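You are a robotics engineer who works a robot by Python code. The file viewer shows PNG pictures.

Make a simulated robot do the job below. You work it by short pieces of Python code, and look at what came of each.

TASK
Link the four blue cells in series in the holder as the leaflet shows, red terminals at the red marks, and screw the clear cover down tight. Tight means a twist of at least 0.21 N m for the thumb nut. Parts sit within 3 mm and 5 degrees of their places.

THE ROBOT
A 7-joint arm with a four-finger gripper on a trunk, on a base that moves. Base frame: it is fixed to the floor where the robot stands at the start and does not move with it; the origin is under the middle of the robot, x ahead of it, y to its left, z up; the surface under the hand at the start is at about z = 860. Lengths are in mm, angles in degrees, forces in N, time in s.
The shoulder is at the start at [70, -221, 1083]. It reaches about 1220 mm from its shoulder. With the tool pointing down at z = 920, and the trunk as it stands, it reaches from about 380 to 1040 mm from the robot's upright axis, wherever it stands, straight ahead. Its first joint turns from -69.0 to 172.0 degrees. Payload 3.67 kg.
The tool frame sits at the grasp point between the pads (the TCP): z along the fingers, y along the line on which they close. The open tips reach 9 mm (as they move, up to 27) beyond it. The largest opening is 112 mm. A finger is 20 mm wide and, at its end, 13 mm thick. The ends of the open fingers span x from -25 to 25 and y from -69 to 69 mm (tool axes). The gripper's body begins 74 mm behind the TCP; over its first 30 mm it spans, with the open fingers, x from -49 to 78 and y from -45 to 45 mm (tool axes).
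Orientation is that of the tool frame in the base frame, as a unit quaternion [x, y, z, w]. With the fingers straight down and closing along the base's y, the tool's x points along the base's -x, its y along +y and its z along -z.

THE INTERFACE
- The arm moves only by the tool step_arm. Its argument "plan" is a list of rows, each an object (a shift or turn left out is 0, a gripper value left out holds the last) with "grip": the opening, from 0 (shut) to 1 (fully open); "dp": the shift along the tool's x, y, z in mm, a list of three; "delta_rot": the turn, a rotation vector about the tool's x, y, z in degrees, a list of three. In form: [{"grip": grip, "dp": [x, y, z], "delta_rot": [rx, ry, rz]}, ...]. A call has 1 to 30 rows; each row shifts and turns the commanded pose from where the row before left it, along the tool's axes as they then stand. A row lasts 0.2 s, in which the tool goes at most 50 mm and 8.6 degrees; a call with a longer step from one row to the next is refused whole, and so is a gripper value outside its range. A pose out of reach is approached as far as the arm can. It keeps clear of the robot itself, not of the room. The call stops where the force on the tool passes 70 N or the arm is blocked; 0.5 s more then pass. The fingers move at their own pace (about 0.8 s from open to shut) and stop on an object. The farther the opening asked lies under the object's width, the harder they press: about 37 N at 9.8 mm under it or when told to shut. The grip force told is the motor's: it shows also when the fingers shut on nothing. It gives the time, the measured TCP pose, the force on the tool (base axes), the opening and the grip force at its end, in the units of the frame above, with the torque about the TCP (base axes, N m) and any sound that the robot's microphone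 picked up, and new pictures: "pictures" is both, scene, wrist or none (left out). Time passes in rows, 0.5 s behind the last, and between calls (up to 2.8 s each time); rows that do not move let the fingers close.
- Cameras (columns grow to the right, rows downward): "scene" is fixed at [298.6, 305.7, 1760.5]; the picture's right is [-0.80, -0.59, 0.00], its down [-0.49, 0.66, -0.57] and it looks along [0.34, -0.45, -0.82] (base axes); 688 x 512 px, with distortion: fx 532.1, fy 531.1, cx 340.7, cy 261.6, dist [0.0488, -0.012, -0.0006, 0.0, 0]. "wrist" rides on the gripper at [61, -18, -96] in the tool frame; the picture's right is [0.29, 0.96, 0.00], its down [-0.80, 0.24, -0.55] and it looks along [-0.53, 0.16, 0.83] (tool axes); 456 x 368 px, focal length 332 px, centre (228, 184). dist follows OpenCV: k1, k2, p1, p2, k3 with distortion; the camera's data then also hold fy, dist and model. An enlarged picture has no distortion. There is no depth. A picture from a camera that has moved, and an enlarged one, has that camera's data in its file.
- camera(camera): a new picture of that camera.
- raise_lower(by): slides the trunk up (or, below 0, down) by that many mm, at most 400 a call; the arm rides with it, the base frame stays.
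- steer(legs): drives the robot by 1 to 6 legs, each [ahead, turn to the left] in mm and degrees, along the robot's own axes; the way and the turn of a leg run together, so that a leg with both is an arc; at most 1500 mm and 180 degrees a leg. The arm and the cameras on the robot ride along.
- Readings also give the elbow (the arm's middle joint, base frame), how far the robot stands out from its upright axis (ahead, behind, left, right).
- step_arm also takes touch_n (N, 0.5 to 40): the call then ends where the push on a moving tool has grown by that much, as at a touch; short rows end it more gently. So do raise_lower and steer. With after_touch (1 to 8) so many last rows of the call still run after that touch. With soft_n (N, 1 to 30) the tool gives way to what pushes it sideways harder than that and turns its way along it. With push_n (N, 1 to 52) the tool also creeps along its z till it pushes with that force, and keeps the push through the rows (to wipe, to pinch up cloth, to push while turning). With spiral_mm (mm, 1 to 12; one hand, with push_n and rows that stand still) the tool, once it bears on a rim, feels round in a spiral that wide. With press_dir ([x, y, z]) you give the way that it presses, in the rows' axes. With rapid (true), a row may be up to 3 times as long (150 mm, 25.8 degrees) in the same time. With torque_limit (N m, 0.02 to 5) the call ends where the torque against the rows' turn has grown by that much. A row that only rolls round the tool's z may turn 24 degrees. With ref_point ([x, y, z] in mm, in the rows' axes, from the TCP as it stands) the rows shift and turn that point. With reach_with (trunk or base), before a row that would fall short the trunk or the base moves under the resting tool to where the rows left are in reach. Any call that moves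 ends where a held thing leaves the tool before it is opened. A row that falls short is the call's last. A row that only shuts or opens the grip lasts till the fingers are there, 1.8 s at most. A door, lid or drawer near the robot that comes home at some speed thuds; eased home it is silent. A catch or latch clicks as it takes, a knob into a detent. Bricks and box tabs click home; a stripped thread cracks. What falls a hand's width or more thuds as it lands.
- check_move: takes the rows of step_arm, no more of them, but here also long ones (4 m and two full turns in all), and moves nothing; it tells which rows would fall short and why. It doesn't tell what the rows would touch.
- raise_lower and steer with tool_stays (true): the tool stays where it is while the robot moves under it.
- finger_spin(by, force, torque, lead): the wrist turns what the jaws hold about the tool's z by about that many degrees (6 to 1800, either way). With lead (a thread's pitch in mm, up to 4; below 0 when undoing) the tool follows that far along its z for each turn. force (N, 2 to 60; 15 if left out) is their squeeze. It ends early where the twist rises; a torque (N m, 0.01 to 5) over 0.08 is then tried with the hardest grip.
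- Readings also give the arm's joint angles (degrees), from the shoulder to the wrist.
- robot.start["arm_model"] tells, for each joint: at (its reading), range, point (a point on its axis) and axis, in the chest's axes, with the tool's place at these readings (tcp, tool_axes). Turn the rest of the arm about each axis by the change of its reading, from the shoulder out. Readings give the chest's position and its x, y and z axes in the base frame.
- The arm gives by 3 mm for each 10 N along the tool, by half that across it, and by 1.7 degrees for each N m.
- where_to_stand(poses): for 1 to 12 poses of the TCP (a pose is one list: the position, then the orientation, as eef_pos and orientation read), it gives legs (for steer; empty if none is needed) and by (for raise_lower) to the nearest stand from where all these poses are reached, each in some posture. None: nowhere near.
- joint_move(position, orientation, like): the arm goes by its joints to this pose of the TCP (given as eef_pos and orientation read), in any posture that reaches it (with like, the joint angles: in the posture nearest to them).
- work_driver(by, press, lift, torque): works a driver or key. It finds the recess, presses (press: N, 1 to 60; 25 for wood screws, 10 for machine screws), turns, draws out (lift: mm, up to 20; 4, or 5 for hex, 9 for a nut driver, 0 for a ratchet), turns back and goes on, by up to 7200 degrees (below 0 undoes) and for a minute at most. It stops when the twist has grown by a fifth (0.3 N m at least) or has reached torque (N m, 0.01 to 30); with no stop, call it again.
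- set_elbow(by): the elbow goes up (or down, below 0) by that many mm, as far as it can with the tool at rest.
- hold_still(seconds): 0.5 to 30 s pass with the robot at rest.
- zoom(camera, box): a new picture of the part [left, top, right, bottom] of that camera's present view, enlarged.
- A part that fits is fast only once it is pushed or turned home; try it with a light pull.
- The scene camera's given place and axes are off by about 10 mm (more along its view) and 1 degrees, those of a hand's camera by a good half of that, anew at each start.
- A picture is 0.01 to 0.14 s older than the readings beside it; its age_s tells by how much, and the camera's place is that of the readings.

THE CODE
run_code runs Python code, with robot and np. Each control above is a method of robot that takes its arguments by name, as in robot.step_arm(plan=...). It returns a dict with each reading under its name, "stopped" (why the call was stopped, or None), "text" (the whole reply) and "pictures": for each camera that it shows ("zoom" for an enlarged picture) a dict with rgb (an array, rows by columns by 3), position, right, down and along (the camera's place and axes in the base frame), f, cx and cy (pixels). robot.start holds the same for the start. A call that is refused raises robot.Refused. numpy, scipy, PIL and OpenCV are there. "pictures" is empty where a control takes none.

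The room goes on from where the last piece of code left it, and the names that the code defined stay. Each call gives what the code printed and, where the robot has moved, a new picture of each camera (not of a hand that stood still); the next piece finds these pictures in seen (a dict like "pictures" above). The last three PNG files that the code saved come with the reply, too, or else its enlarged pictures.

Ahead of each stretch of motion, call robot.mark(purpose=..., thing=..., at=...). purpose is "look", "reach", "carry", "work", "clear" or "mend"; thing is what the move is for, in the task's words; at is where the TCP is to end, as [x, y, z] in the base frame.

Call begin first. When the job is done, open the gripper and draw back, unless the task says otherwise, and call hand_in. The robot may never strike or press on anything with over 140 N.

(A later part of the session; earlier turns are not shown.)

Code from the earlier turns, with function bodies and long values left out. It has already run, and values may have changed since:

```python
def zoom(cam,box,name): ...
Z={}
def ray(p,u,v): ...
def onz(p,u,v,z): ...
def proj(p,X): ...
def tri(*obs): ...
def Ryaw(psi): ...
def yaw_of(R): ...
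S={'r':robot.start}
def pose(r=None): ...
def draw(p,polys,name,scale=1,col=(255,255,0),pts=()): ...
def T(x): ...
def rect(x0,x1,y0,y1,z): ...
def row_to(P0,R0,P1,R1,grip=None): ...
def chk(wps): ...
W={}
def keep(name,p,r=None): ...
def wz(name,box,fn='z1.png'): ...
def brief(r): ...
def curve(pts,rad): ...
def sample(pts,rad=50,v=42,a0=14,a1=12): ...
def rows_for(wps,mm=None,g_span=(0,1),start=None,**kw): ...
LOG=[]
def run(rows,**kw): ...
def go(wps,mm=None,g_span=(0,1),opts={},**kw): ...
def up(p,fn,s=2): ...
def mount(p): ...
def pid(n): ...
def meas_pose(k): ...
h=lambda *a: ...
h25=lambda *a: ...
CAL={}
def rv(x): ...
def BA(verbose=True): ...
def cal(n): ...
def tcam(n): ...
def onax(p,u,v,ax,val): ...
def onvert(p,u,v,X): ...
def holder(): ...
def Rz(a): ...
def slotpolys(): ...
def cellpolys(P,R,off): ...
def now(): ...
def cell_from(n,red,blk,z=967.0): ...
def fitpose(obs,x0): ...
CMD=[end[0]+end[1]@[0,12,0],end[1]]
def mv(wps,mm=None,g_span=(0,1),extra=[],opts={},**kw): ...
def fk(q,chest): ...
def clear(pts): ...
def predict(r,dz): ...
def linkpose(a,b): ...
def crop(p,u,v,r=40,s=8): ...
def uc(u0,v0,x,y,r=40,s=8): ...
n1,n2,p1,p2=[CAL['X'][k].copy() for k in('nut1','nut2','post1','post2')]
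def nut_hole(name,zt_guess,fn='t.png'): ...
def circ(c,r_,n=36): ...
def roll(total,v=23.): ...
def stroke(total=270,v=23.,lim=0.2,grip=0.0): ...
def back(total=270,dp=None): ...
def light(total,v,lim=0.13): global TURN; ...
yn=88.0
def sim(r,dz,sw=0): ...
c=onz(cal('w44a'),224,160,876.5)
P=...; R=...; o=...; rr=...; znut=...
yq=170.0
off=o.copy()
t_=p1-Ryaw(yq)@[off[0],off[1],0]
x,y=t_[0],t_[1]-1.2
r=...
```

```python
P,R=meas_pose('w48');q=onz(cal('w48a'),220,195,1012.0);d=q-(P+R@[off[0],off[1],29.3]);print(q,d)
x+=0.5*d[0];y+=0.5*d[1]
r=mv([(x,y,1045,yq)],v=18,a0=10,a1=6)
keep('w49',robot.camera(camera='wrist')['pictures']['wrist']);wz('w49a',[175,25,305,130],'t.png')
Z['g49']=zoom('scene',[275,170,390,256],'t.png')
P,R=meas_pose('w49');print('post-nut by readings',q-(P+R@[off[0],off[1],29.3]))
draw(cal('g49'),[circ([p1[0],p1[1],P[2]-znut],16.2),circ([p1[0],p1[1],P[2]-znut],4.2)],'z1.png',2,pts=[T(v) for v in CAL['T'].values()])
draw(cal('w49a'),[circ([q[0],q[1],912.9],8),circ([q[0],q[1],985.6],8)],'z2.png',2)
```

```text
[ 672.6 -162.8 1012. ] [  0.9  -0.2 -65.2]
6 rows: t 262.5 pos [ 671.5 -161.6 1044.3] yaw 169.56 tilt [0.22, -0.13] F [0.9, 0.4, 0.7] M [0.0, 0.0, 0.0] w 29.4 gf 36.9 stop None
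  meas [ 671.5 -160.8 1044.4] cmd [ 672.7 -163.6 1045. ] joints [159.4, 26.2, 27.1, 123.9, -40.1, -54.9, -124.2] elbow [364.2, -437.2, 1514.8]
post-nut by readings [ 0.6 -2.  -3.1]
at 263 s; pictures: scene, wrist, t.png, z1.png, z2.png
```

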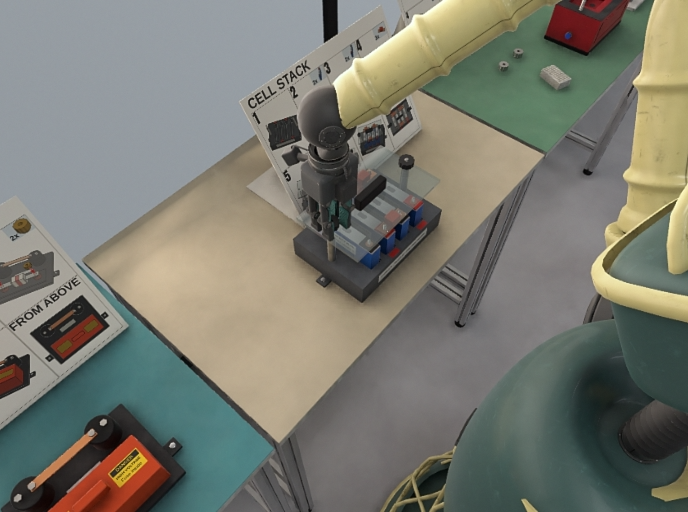

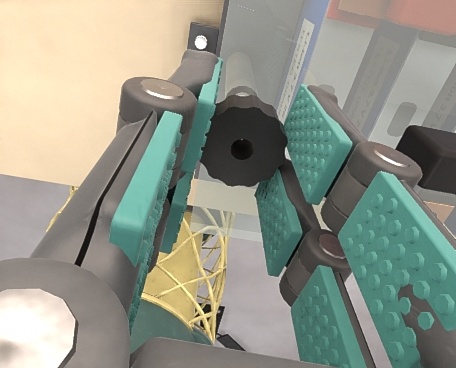

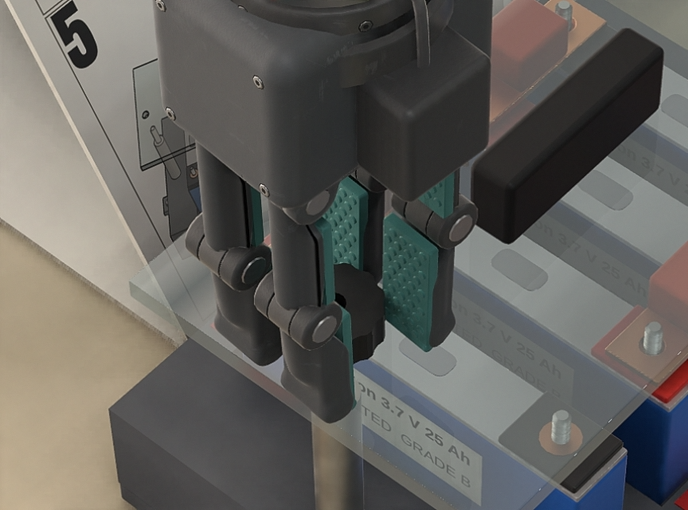

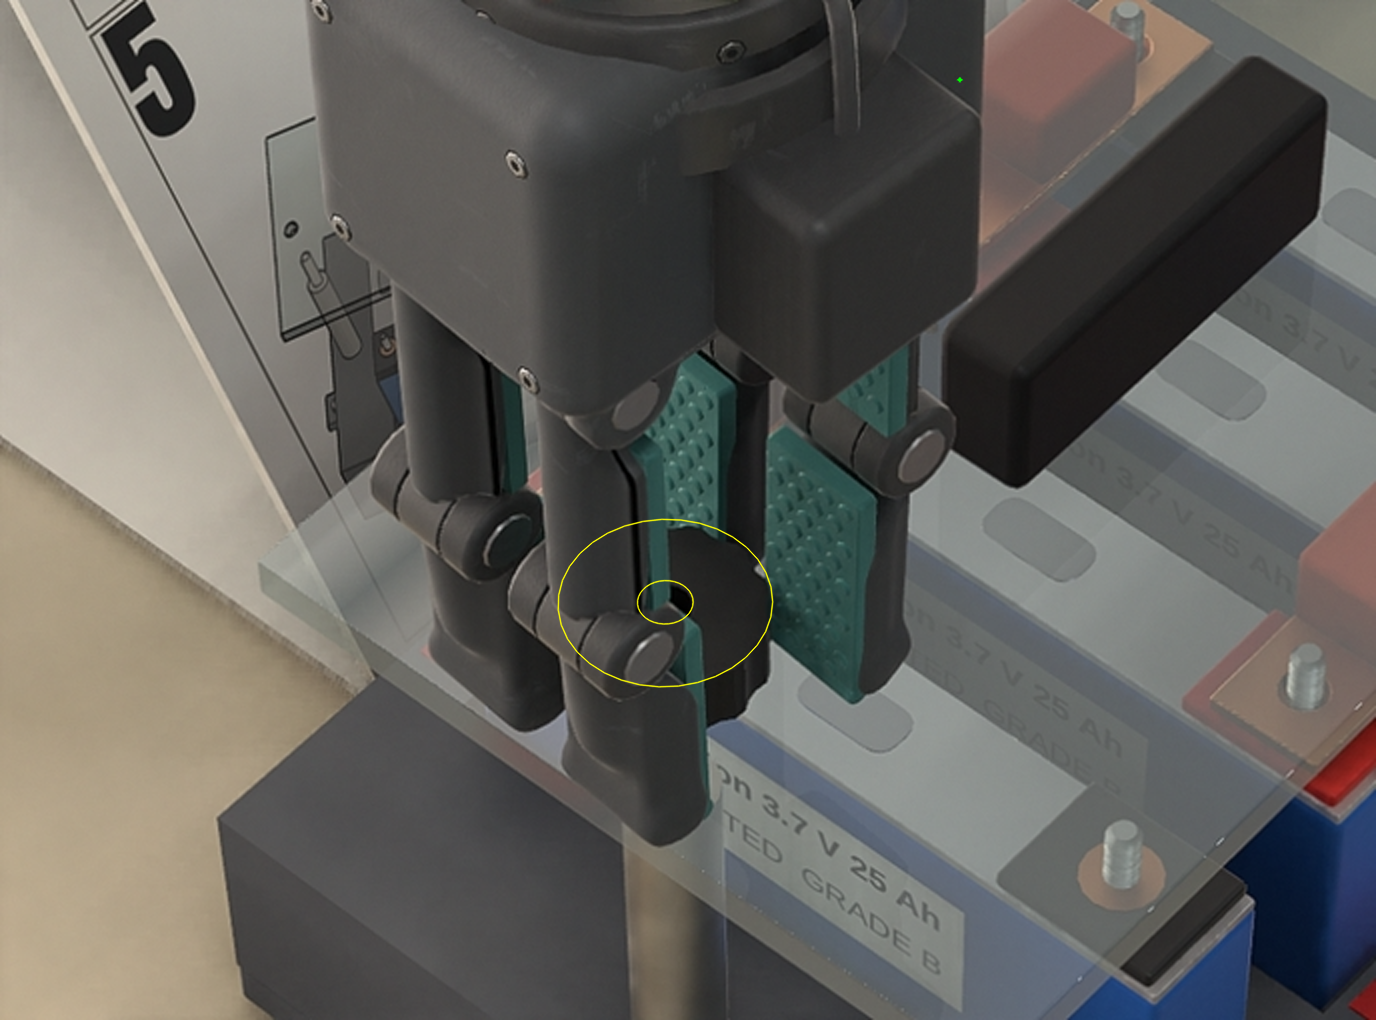

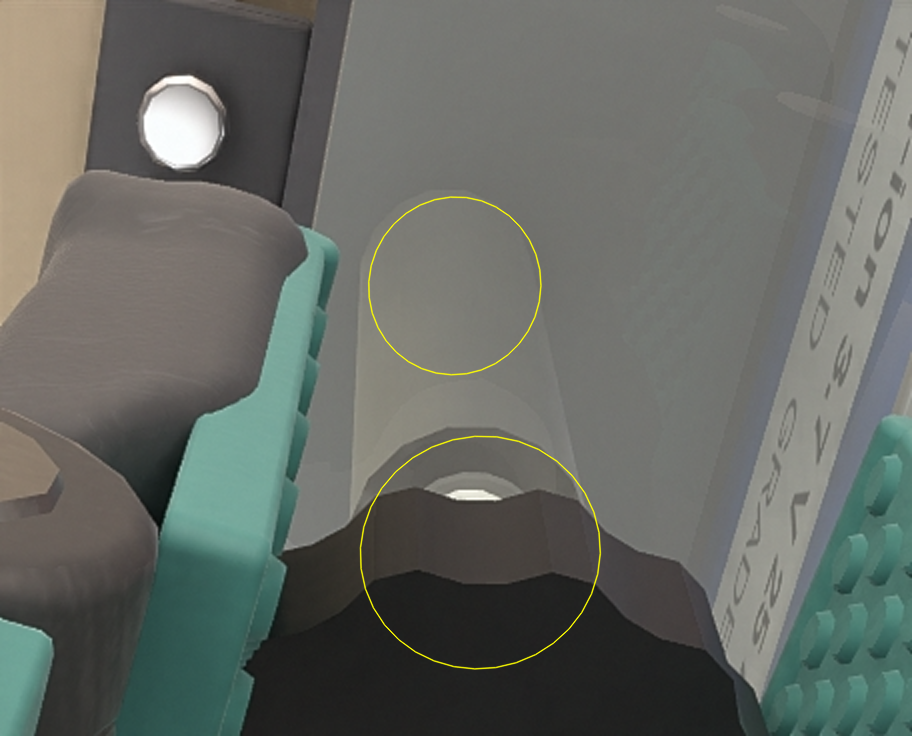

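```python
q2=onz(cal('w49a'),*h(473,546),985.6);d=q2-(P+R@[off[0],off[1],29.3]);print(q2,d)
x+=0.7*d[0];y+=0.9*d[1]
r=mv([(x,y,1044.3,yq),(x,y,1021,yq)],rad=0.4,v=2.5,opts={'touch_n':5})
P,R=now();nut_hole('w50a',znut,'z1.png');Z['g50']=zoom('scene',[275,170,390,256],'z2.png')
```

```text
[ 673.2 -162.2  985.6] [  1.2  -1.4 -29.5]
10 rows: t 264.6 pos [ 672.2 -163.4 1028.1] yaw 169.56 tilt [0.34, -0.03] F [-0.4, 1.8, 1.4] M [0.05, 0.03, 0.02] w 29.4 gf 36.7 stop stopped in row 8: the force on the tool changed by as much as was asked; the commanded pose now lies on the row's line, as far along as the tool got
  meas [ 672.3 -163.  1028.8] cmd [ 673.5 -164.9 1028.7] joints [158.3, 26.0, 26.5, 124.5, -41.1, -53.2, -123.8] elbow [372.9, -435.3, 1514.8]
bore [0.59, -0.03, 13.2] r 4.24
at 265 s; pictures: scene, wrist, z1.png, z2.png
```

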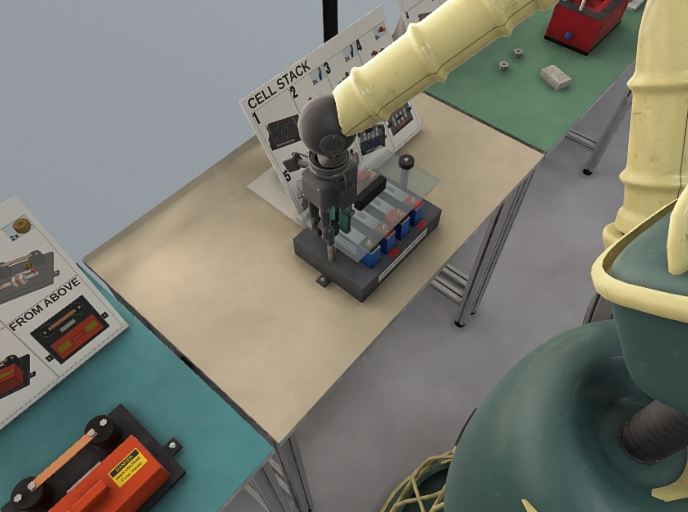

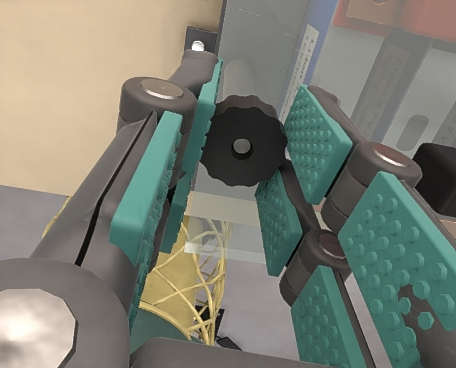

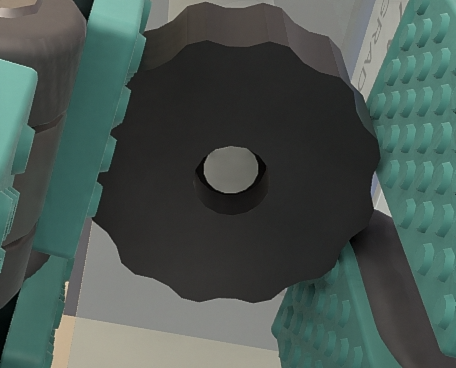

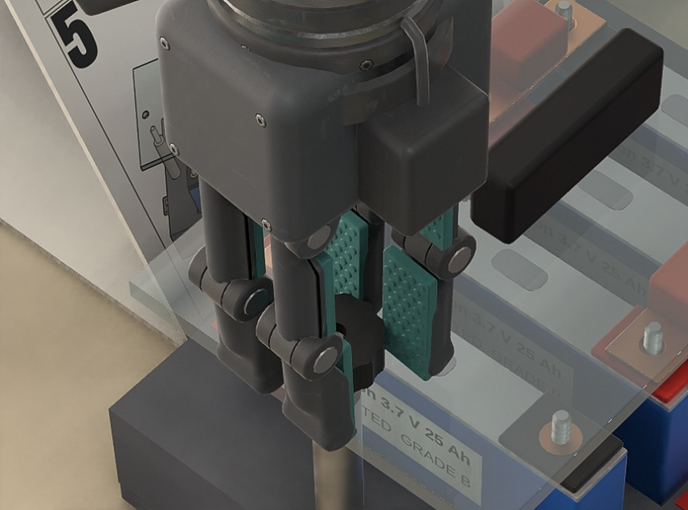

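```python
robot.mark(purpose='work',thing='thumb nut',at=[float(p1[0]),float(p1[1]),1023])
rows=roll(270);rows[0]['dp']=[0.4,-0.25,0]
print(robot.check_move(plan=rows)['text'])
r=run(rows,push_n=4,torque_limit=0.2);TURN=270
P,R=now();print(P,r['joint angles'],r['elbow']);nut_hole('w51a',znut,'z1.png');keep('w51',robot.camera(camera='wrist')['pictures']['wrist']);up(W['w51'],'z3.png')
if not r['stopped']:
    back(270,[0,0,-1.5]);P,R=now();print(P);o,rr=nut_hole('w52a',P[2]-1014.0,'z2.png')
```

```text
every row is in reach
14 rows: t 268.9 pos [ 672.1 -163.4 1027.3] yaw -100.14 tilt [-0.07, 0.09] F [0.1, 2.9, 4.2] M [0.02, -0.02, 0.04] w 29.4 gf 36.3 stop None
[ 672.2 -163.2 1027.4] [167.0, -15.1, -1.7, 124.4, 21.7, -44.6, 86.0] [319.3, -89.7, 1566.4]
bore [0.33, 0.09, 13.2] r 4.24
15 rows: t 272.7 pos [ 673.9 -162.5 1027.3] yaw 169.90 tilt [-0.01, -0.11] F [0.6, 0.2, -0.4] M [0.04, 0.01, 0.02] w 40.9 gf 0.0 stop None
[ 674.  -161.9 1027.7]
bore [-0.43, 0.39, 13.71] r 4.2
at 273 s; pictures: scene, wrist, z1.png, z3.png, z2.png
```

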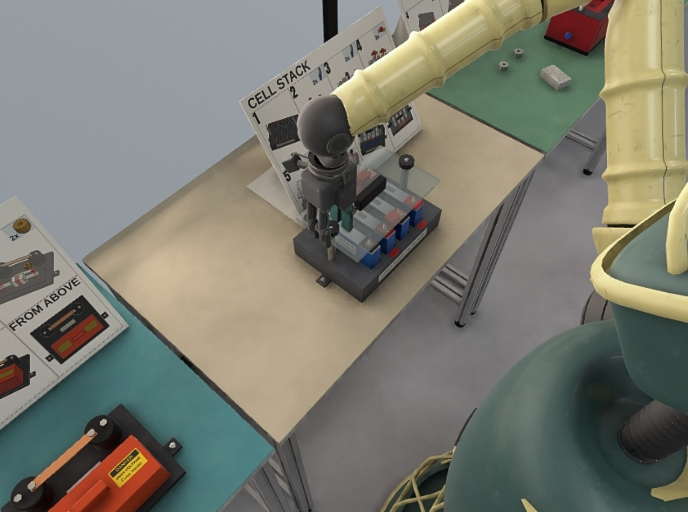

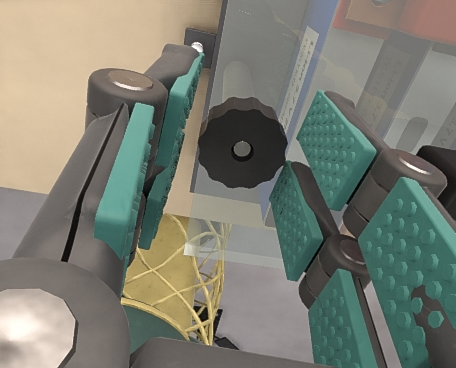

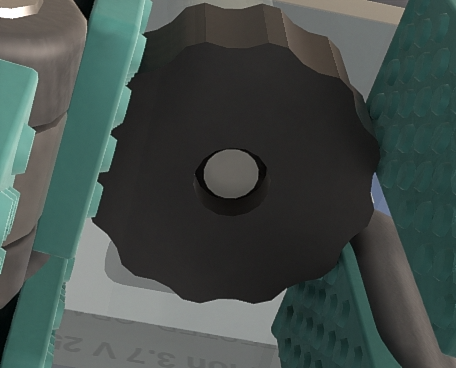

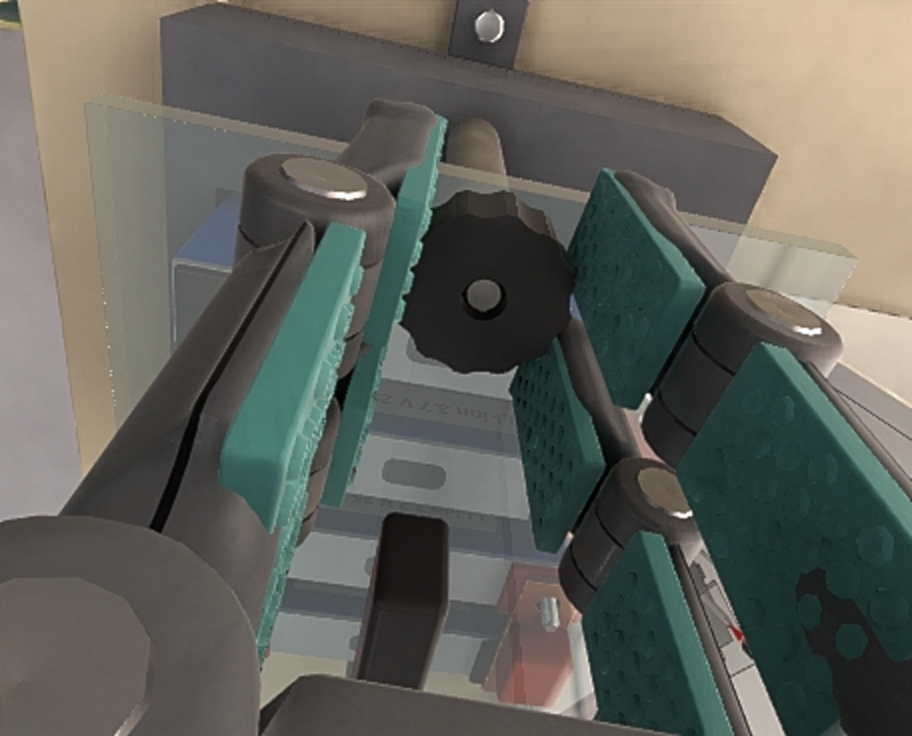

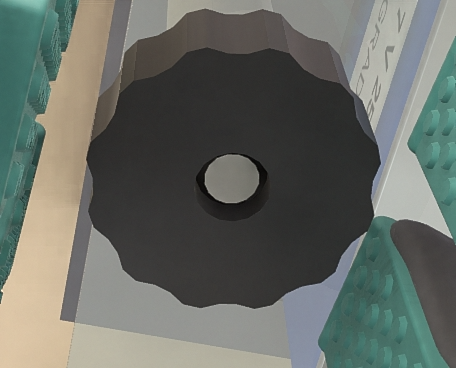

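```python
print(S['r']['joint angles'],S['r']['elbow'])
for i in range(4):
    r=stroke();print(r['elbow'])
    if r['stopped']: break
    TURN+=270
    if i<3: back()
print(TURN)
P,R=now();print(P);wz('w53a',[171,92,311,205],'z1.png');Z['g53']=zoom('scene',[275,170,390,256],'z2.png')
```

```text
[145.1, 40.9, 45.4, 124.5, -57.6, -68.5, -108.9] [425.0, -540.1, 1404.6]
1 rows: t 273.5 pos [ 674.1 -162.9 1027.2] yaw 169.79 tilt [-0.01, -0.11] F [0.5, 0.3, 0.4] M [0.07, 0.02, -0.01] w 29.3 gf 36.3 stop None
   mean force [-0.02, 0.29, -0.07]
14 rows: t 276.6 pos [ 673.8 -162.1 1026.4] yaw -100.14 tilt [0.15, -0.18] F [-2.0, 0.4, -0.3] M [0.03, 0.03, 0.02] w 29.3 gf 36.9 stop None
[319.1, -112.6, 1572.0]
15 rows: t 280.3 pos [ 674.1 -162.2 1026.2] yaw 169.90 tilt [-0.02, -0.23] F [-1.3, -0.1, 1.7] M [-0.04, -0.02, -0.01] w 40.8 gf 0.0 stop None
1 rows: t 281.1 pos [ 673.9 -162.3 1026.9] yaw 169.90 tilt [-0.02, -0.23] F [0.4, 0.7, 0.7] M [0.0, 0.01, 0.0] w 29.4 gf 36.8 stop None
   mean force [-0.09, 0.98, 0.12]
14 rows: t 284.3 pos [ 673.8 -162.1 1026. ] yaw -100.55 tilt [0.22, -0.26] F [-0.5, 2.2, 0.6] M [0.03, 0.06, -0.01] w 29.4 gf 37.2 stop None
[321.2, -117.3, 1573.8]
15 rows: t 288.2 pos [ 673.3 -162.4 1025. ] yaw 169.79 tilt [-0.23, 0.02] F [0.7, -0.5, 0.1] M [0.04, -0.01, 0.01] w 41.0 gf 0.1 stop None
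1 rows: t 288.7 pos [ 673.  -162.  1024.7] yaw 169.67 tilt [-0.11, 0.01] F [0.7, 0.2, -0.5] M [0.01, -0.03, 0.03] w 29.3 gf 36.7 stop None
   mean force [0.23, 0.17, 0.42]
14 rows: t 291.9 pos [ 673.6 -161.5 1023.8] yaw -100.39 tilt [0.54, -0.29] F [0.3, 5.3, 0.2] M [0.08, -0.19, 0.04] w 29.3 gf 37.3 stop None
[322.4, -128.2, 1576.5]
15 rows: t 296.0 pos [ 674.4 -163.  1023.3] yaw 170.13 tilt [-0.02, -0.23] F [0.1, -0.1, 0.0] M [0.05, 0.0, -0.01] w 41.1 gf 0.0 stop None
1 rows: t 296.5 pos [ 673.3 -162.6 1024.7] yaw 169.67 tilt [0.1, -0.12] F [1.4, 0.5, 0.1] M [0.04, 0.0, -0.02] w 29.5 gf 36.7 stop None
   mean force [0.0, 0.54, -0.05]
14 rows: t 299.6 pos [ 673.6 -161.7 1024. ] yaw -100.30 tilt [0.63, -0.22] F [-4.1, 6.9, 0.5] M [0.19, -0.2, 0.03] w 29.2 gf 37.0 stop None
[325.8, -135.6, 1576.1]
1350
[ 673.7 -161.9 1023.1]
at 300 s; pictures: scene, wrist, z1.png, z2.png
```

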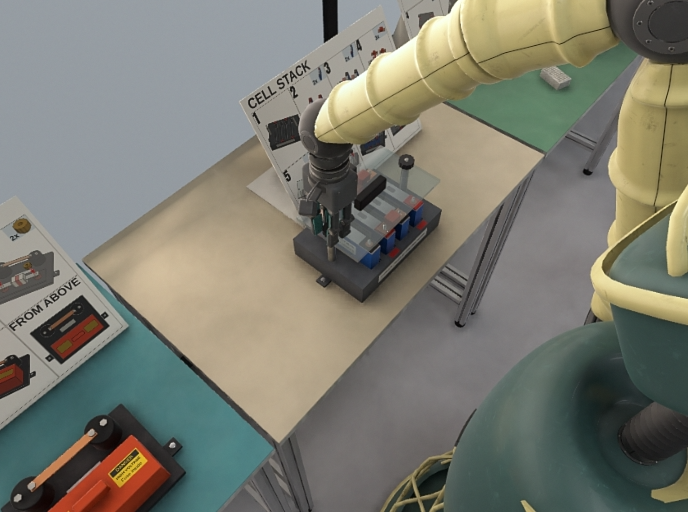

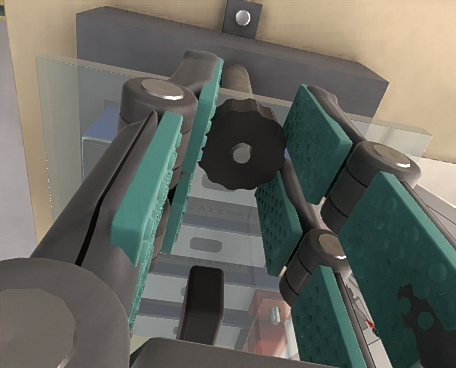

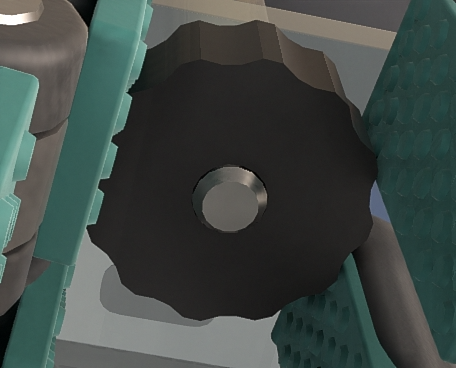

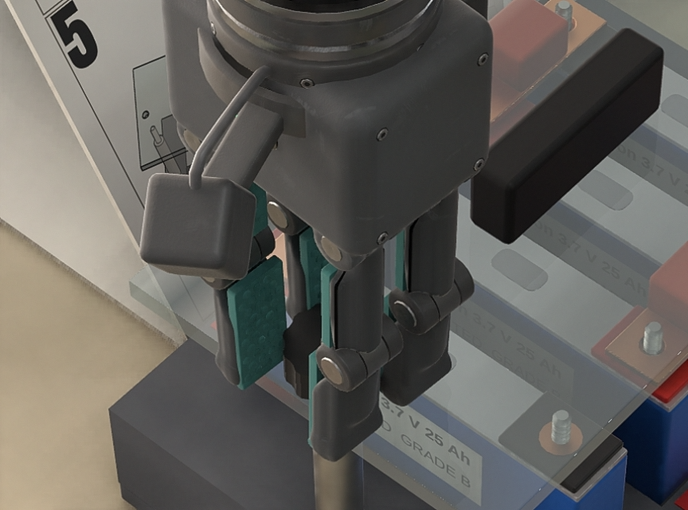

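```python
d=R.T@[-0.4,0.5,0]
back(120,[d[0],d[1],0])
run([{'grip':0}]);y0=yaw_of(pose()[1])
rows=[{'delta_rot':[0,0,a]} for a in [6,10,14,14,12,8,5,3]+[2.2]*22];rows[0]['dp']=[0,0,0.3]
r=run(rows,torque_limit=0.33);print(r['text']);print('turned',(y0-yaw_of(pose()[1]))%360)
P,R=now();print(P);wz('w54a',[171,92,311,205],'z1.png');Z['g54']=zoom('scene',[275,170,390,256],'z2.png')
```

```text
9 rows: t 302.8 pos [ 673.9 -162.1 1024.2] yaw 19.70 tilt [0.0, 0.0] F [0.4, 0.4, 0.5] M [0.0, 0.0, 0.03] w 40.8 gf 0.0 stop None
1 rows: t 303.4 pos [ 673.3 -163.  1023.4] yaw 19.70 tilt [0.0, 0.0] F [0.5, -1.7, 0.4] M [-0.03, -0.06, -0.04] w 29.3 gf 37.0 stop None
   mean force [0.56, -0.16, 0.22]
30 rows: t 311.0 pos [ 673.3 -163.1 1023. ] yaw -91.13 tilt [0.24, -0.25] F [-1.9, 2.2, 1.3] M [0.08, 0.04, -0.13] w 29.3 gf 36.6 stop stopped in row 27: the torque grew by the amount asked; the commanded pose is now the measured one
clock: 311.0
eef_pos: [673.3, -163.1, 1023.0]
orientation: [0.714, 0.7, 0.003, 0.0]
contact_force: [-1.9, 2.2, 1.3]
moment: [0.08, 0.04, -0.13]
gripper_width: 29.3
gripper_force: 36.6
joint angles: [166.7, -7.5, 2.9, 124.6, 10.4, -42.0, 87.7]
elbow: [326.2, -151.7, 1575.6]
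joints allow a turn about the tool's z of: [20.0, -330.0]
trunk travel left (down, up): [-532.0, 308.0]
robot x, y, heading: [99.6, 1.0, 0.1]
stands out: [630.0, 280.0, 300.0, 300.0]
chest position: [100.1, -1.0, 1084.2]
chest axes: [[1.0, -0.002, 0.0], [0.002, 1.0, 0.0001], [0.0, -0.0001, 1.0]]
stopped in row 27: the torque grew by the amount asked; the commanded pose is now the measured one
turned 110.83126191978081
[ 673.1 -162.9 1023.6]
at 311 s; pictures: scene, wrist, z1.png, z2.png
```

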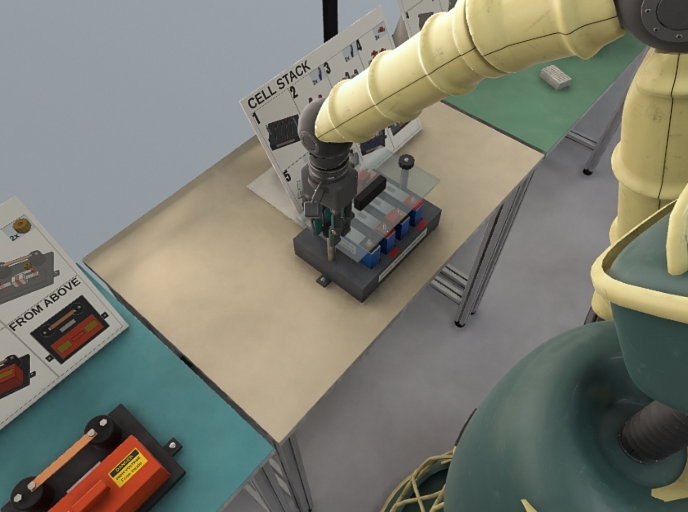

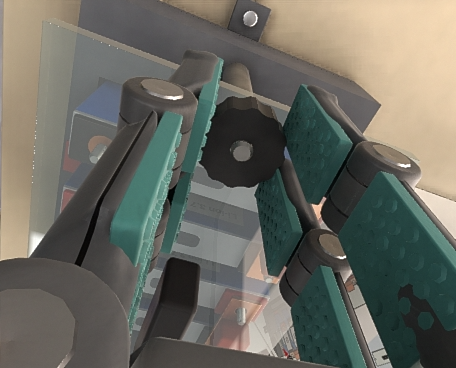

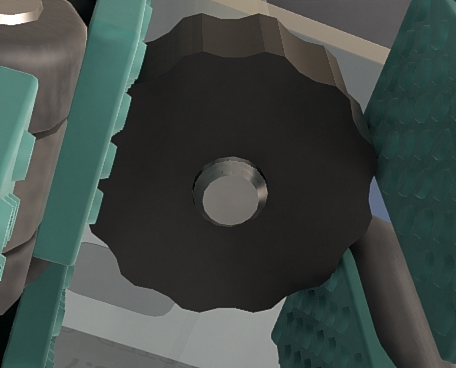

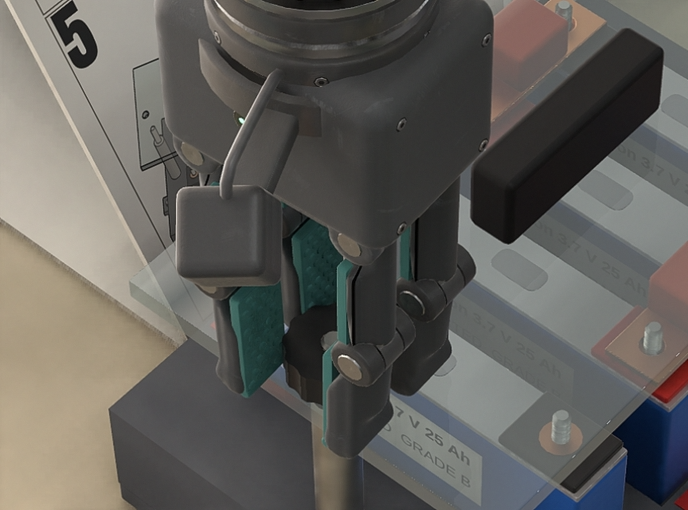

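```python
r=run([{'delta_rot':[0,0,0.5]}]*3)
```

```text
3 rows: t 311.7 pos [ 673.3 -163.1 1023. ] yaw -91.30 tilt [0.32, -0.0] F [-0.7, 2.3, 1.6] M [-0.17, 0.05, 0.35] w 29.3 gf 37.1 stop None
at 312 s; pictures: scene, wrist
```

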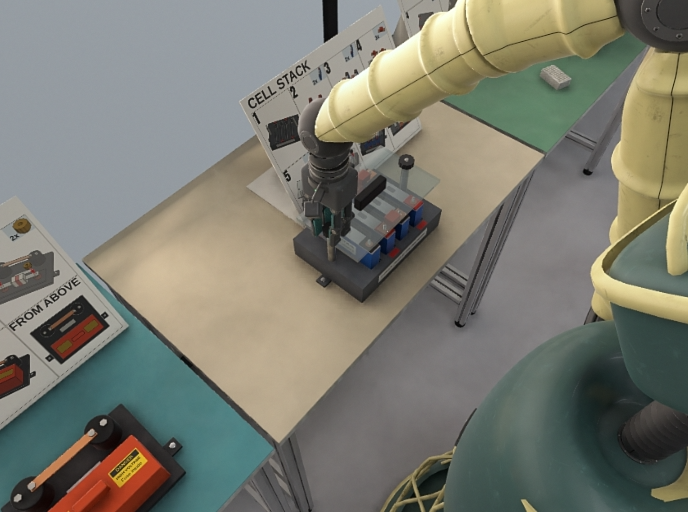

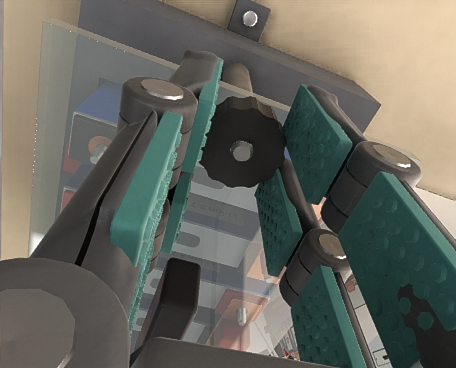

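```python
robot.mark(purpose='clear',thing='thumb nut',at=[673,-163,1200])
run([{'grip':46/112}])
CMD[:]=now();y0=yaw_of(CMD[1])
r=mv([(CMD[0][0],CMD[0][1],1200,y0)],mm=112,g_span=(0.4,1),v=36,a0=10,a1=9)
keep('w55',robot.camera(camera='wrist')['pictures']['wrist'])
Z['fin']=zoom('scene',[285,140,455,300],'t.png');up(Z['fin'],'z1.png')
wz('w55a',[70,10,380,270],'t.png');up(W['w55a'],'z2.png')
Z['finn']=zoom('scene',[275,180,390,266],'z3.png')
up(Z['fin'],'z1.png');up(W['w55a'],'z2.png')
```

```text
1 rows: t 312.3 pos [ 673.3 -163.4 1023. ] yaw -91.94 tilt [0.32, -0.17] F [-0.4, -0.4, -0.3] M [0.02, 0.01, 0.01] w 45.9 gf 0.1 stop None
   mean force [-0.12, 0.15, -0.26]
9 rows: t 315.1 pos [ 674.6 -163.4 1198.8] yaw -91.94 tilt [-0.32, 0.17] F [-0.4, 0.2, -0.4] M [-0.04, -0.01, -0.01] w 111.6 gf 0.0 stop None
  meas [ 674.6 -163.  1199.1] cmd [ 674.  -163.4 1200. ] joints [169.5, 24.0, 27.8, 113.7, -28.0, -70.6, 128.0] elbow [288.2, -415.5, 1552.4]
at 315 s; pictures: scene, wrist, z3.png, z1.png, z2.png
```

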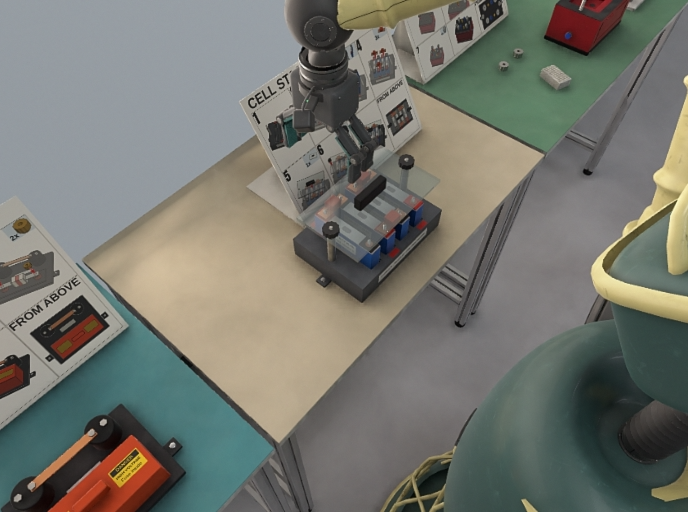

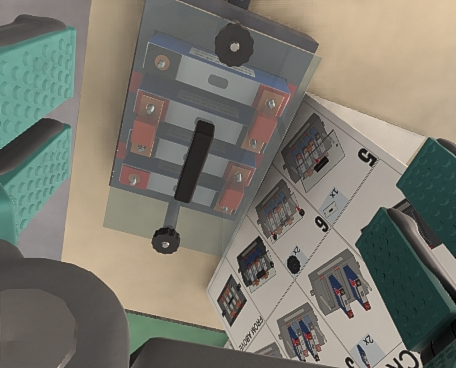

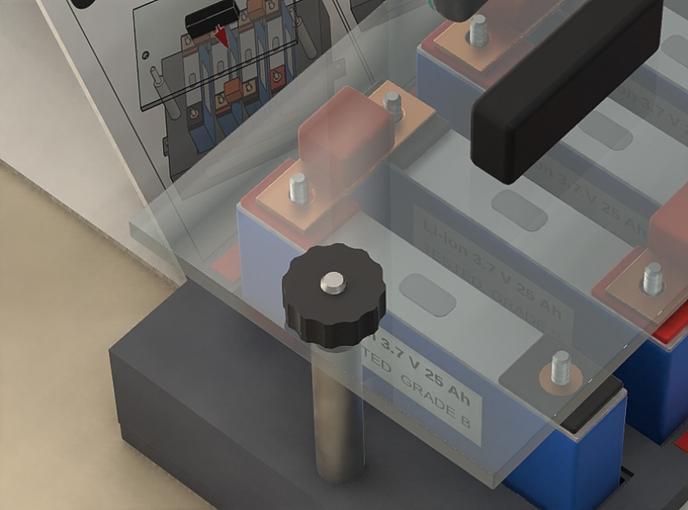

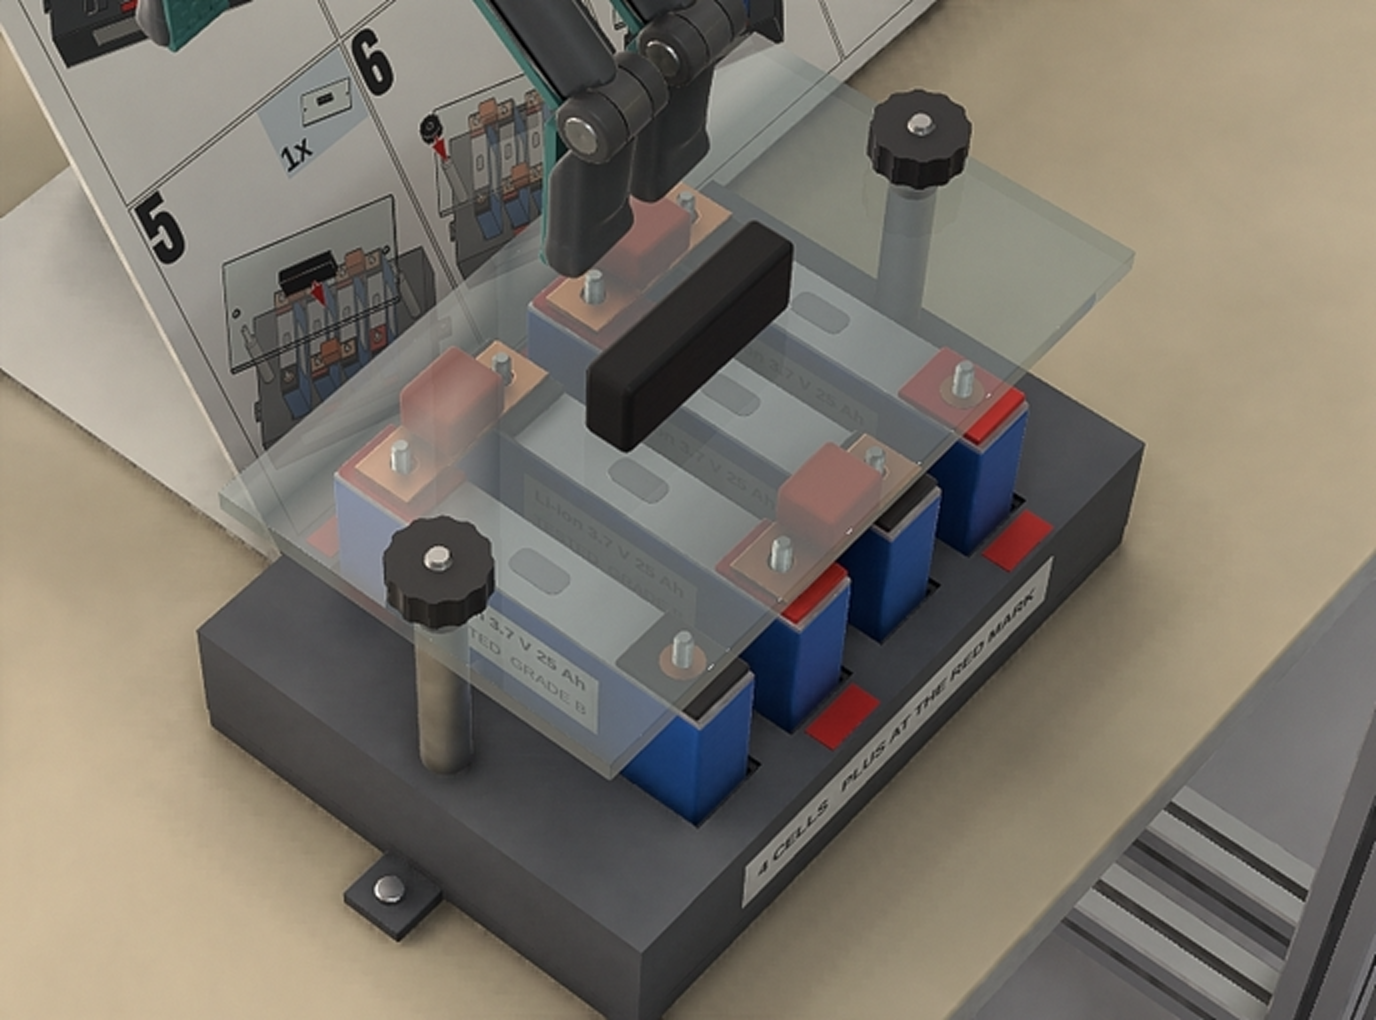

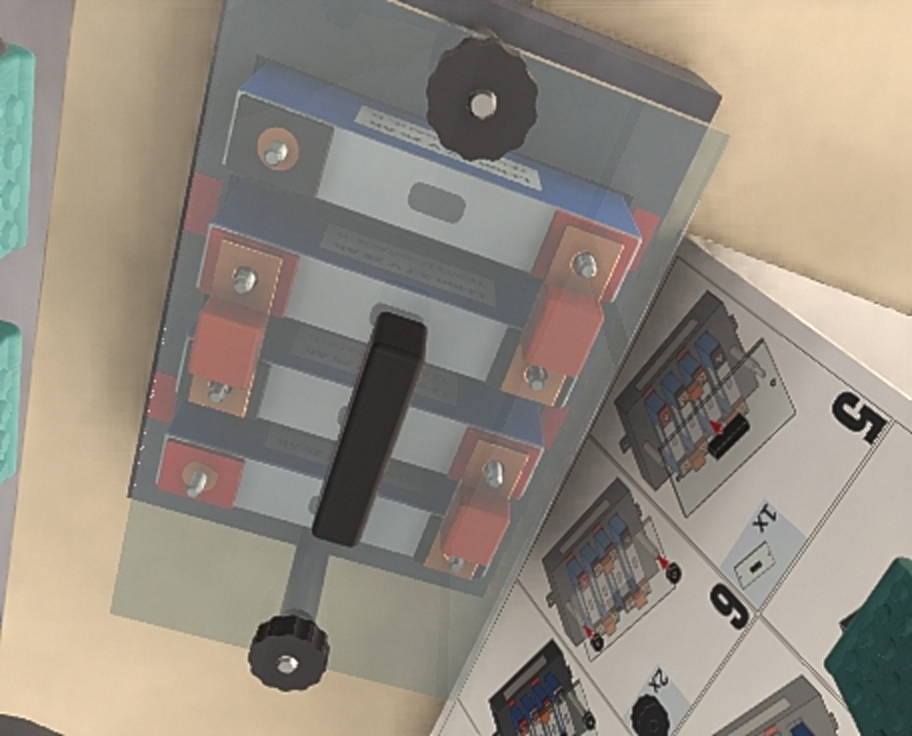

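```python
p=cal('finn');print('left: stud',onvert(p,333,280,p1)[2],'nut top',onvert(p,333,284,p1)[2],'shoulder',onvert(cal('H1'),286,158,p1)[2])
p=cal('g44');print('right: stud',onvert(p,339,201,p2)[2],'nut top',onvert(p,338,205,p2)[2],'shoulder',onvert(cal('H2'),416,78,p2)[2])
print('cover corner top',tri((cal('finn'),129,222),(cal('w55a'),*h(728,135))),tri((cal('g44'),538,322),(cal('w55a'),*h(110,613))))
Z['Dend']=zoom('scene',[200,90,310,175],'z1.png')
```

```text
left: stud 1012.4062311303031 nut top 1010.4255191979217 shoulder 986.0783334726128
right: stud 1012.4394581060845 nut top 1010.5553345513391 shoulder 985.1171655383122
cover corner top (array([ 748.8, -155. ,  993.3]), [0.3, 0.3]) (array([ 577.9, -397.2,  993.6]), [0.4, 0.4])
at 315 s; pictures: z1.png
```

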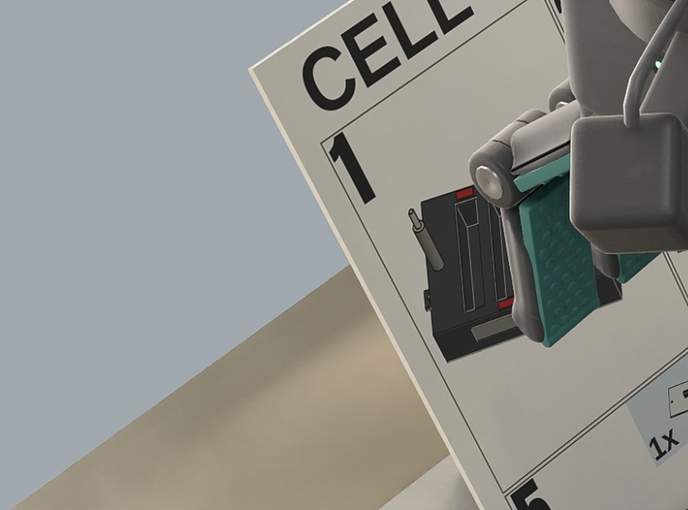

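Request:
hand_in()

```text
Handed in.
```

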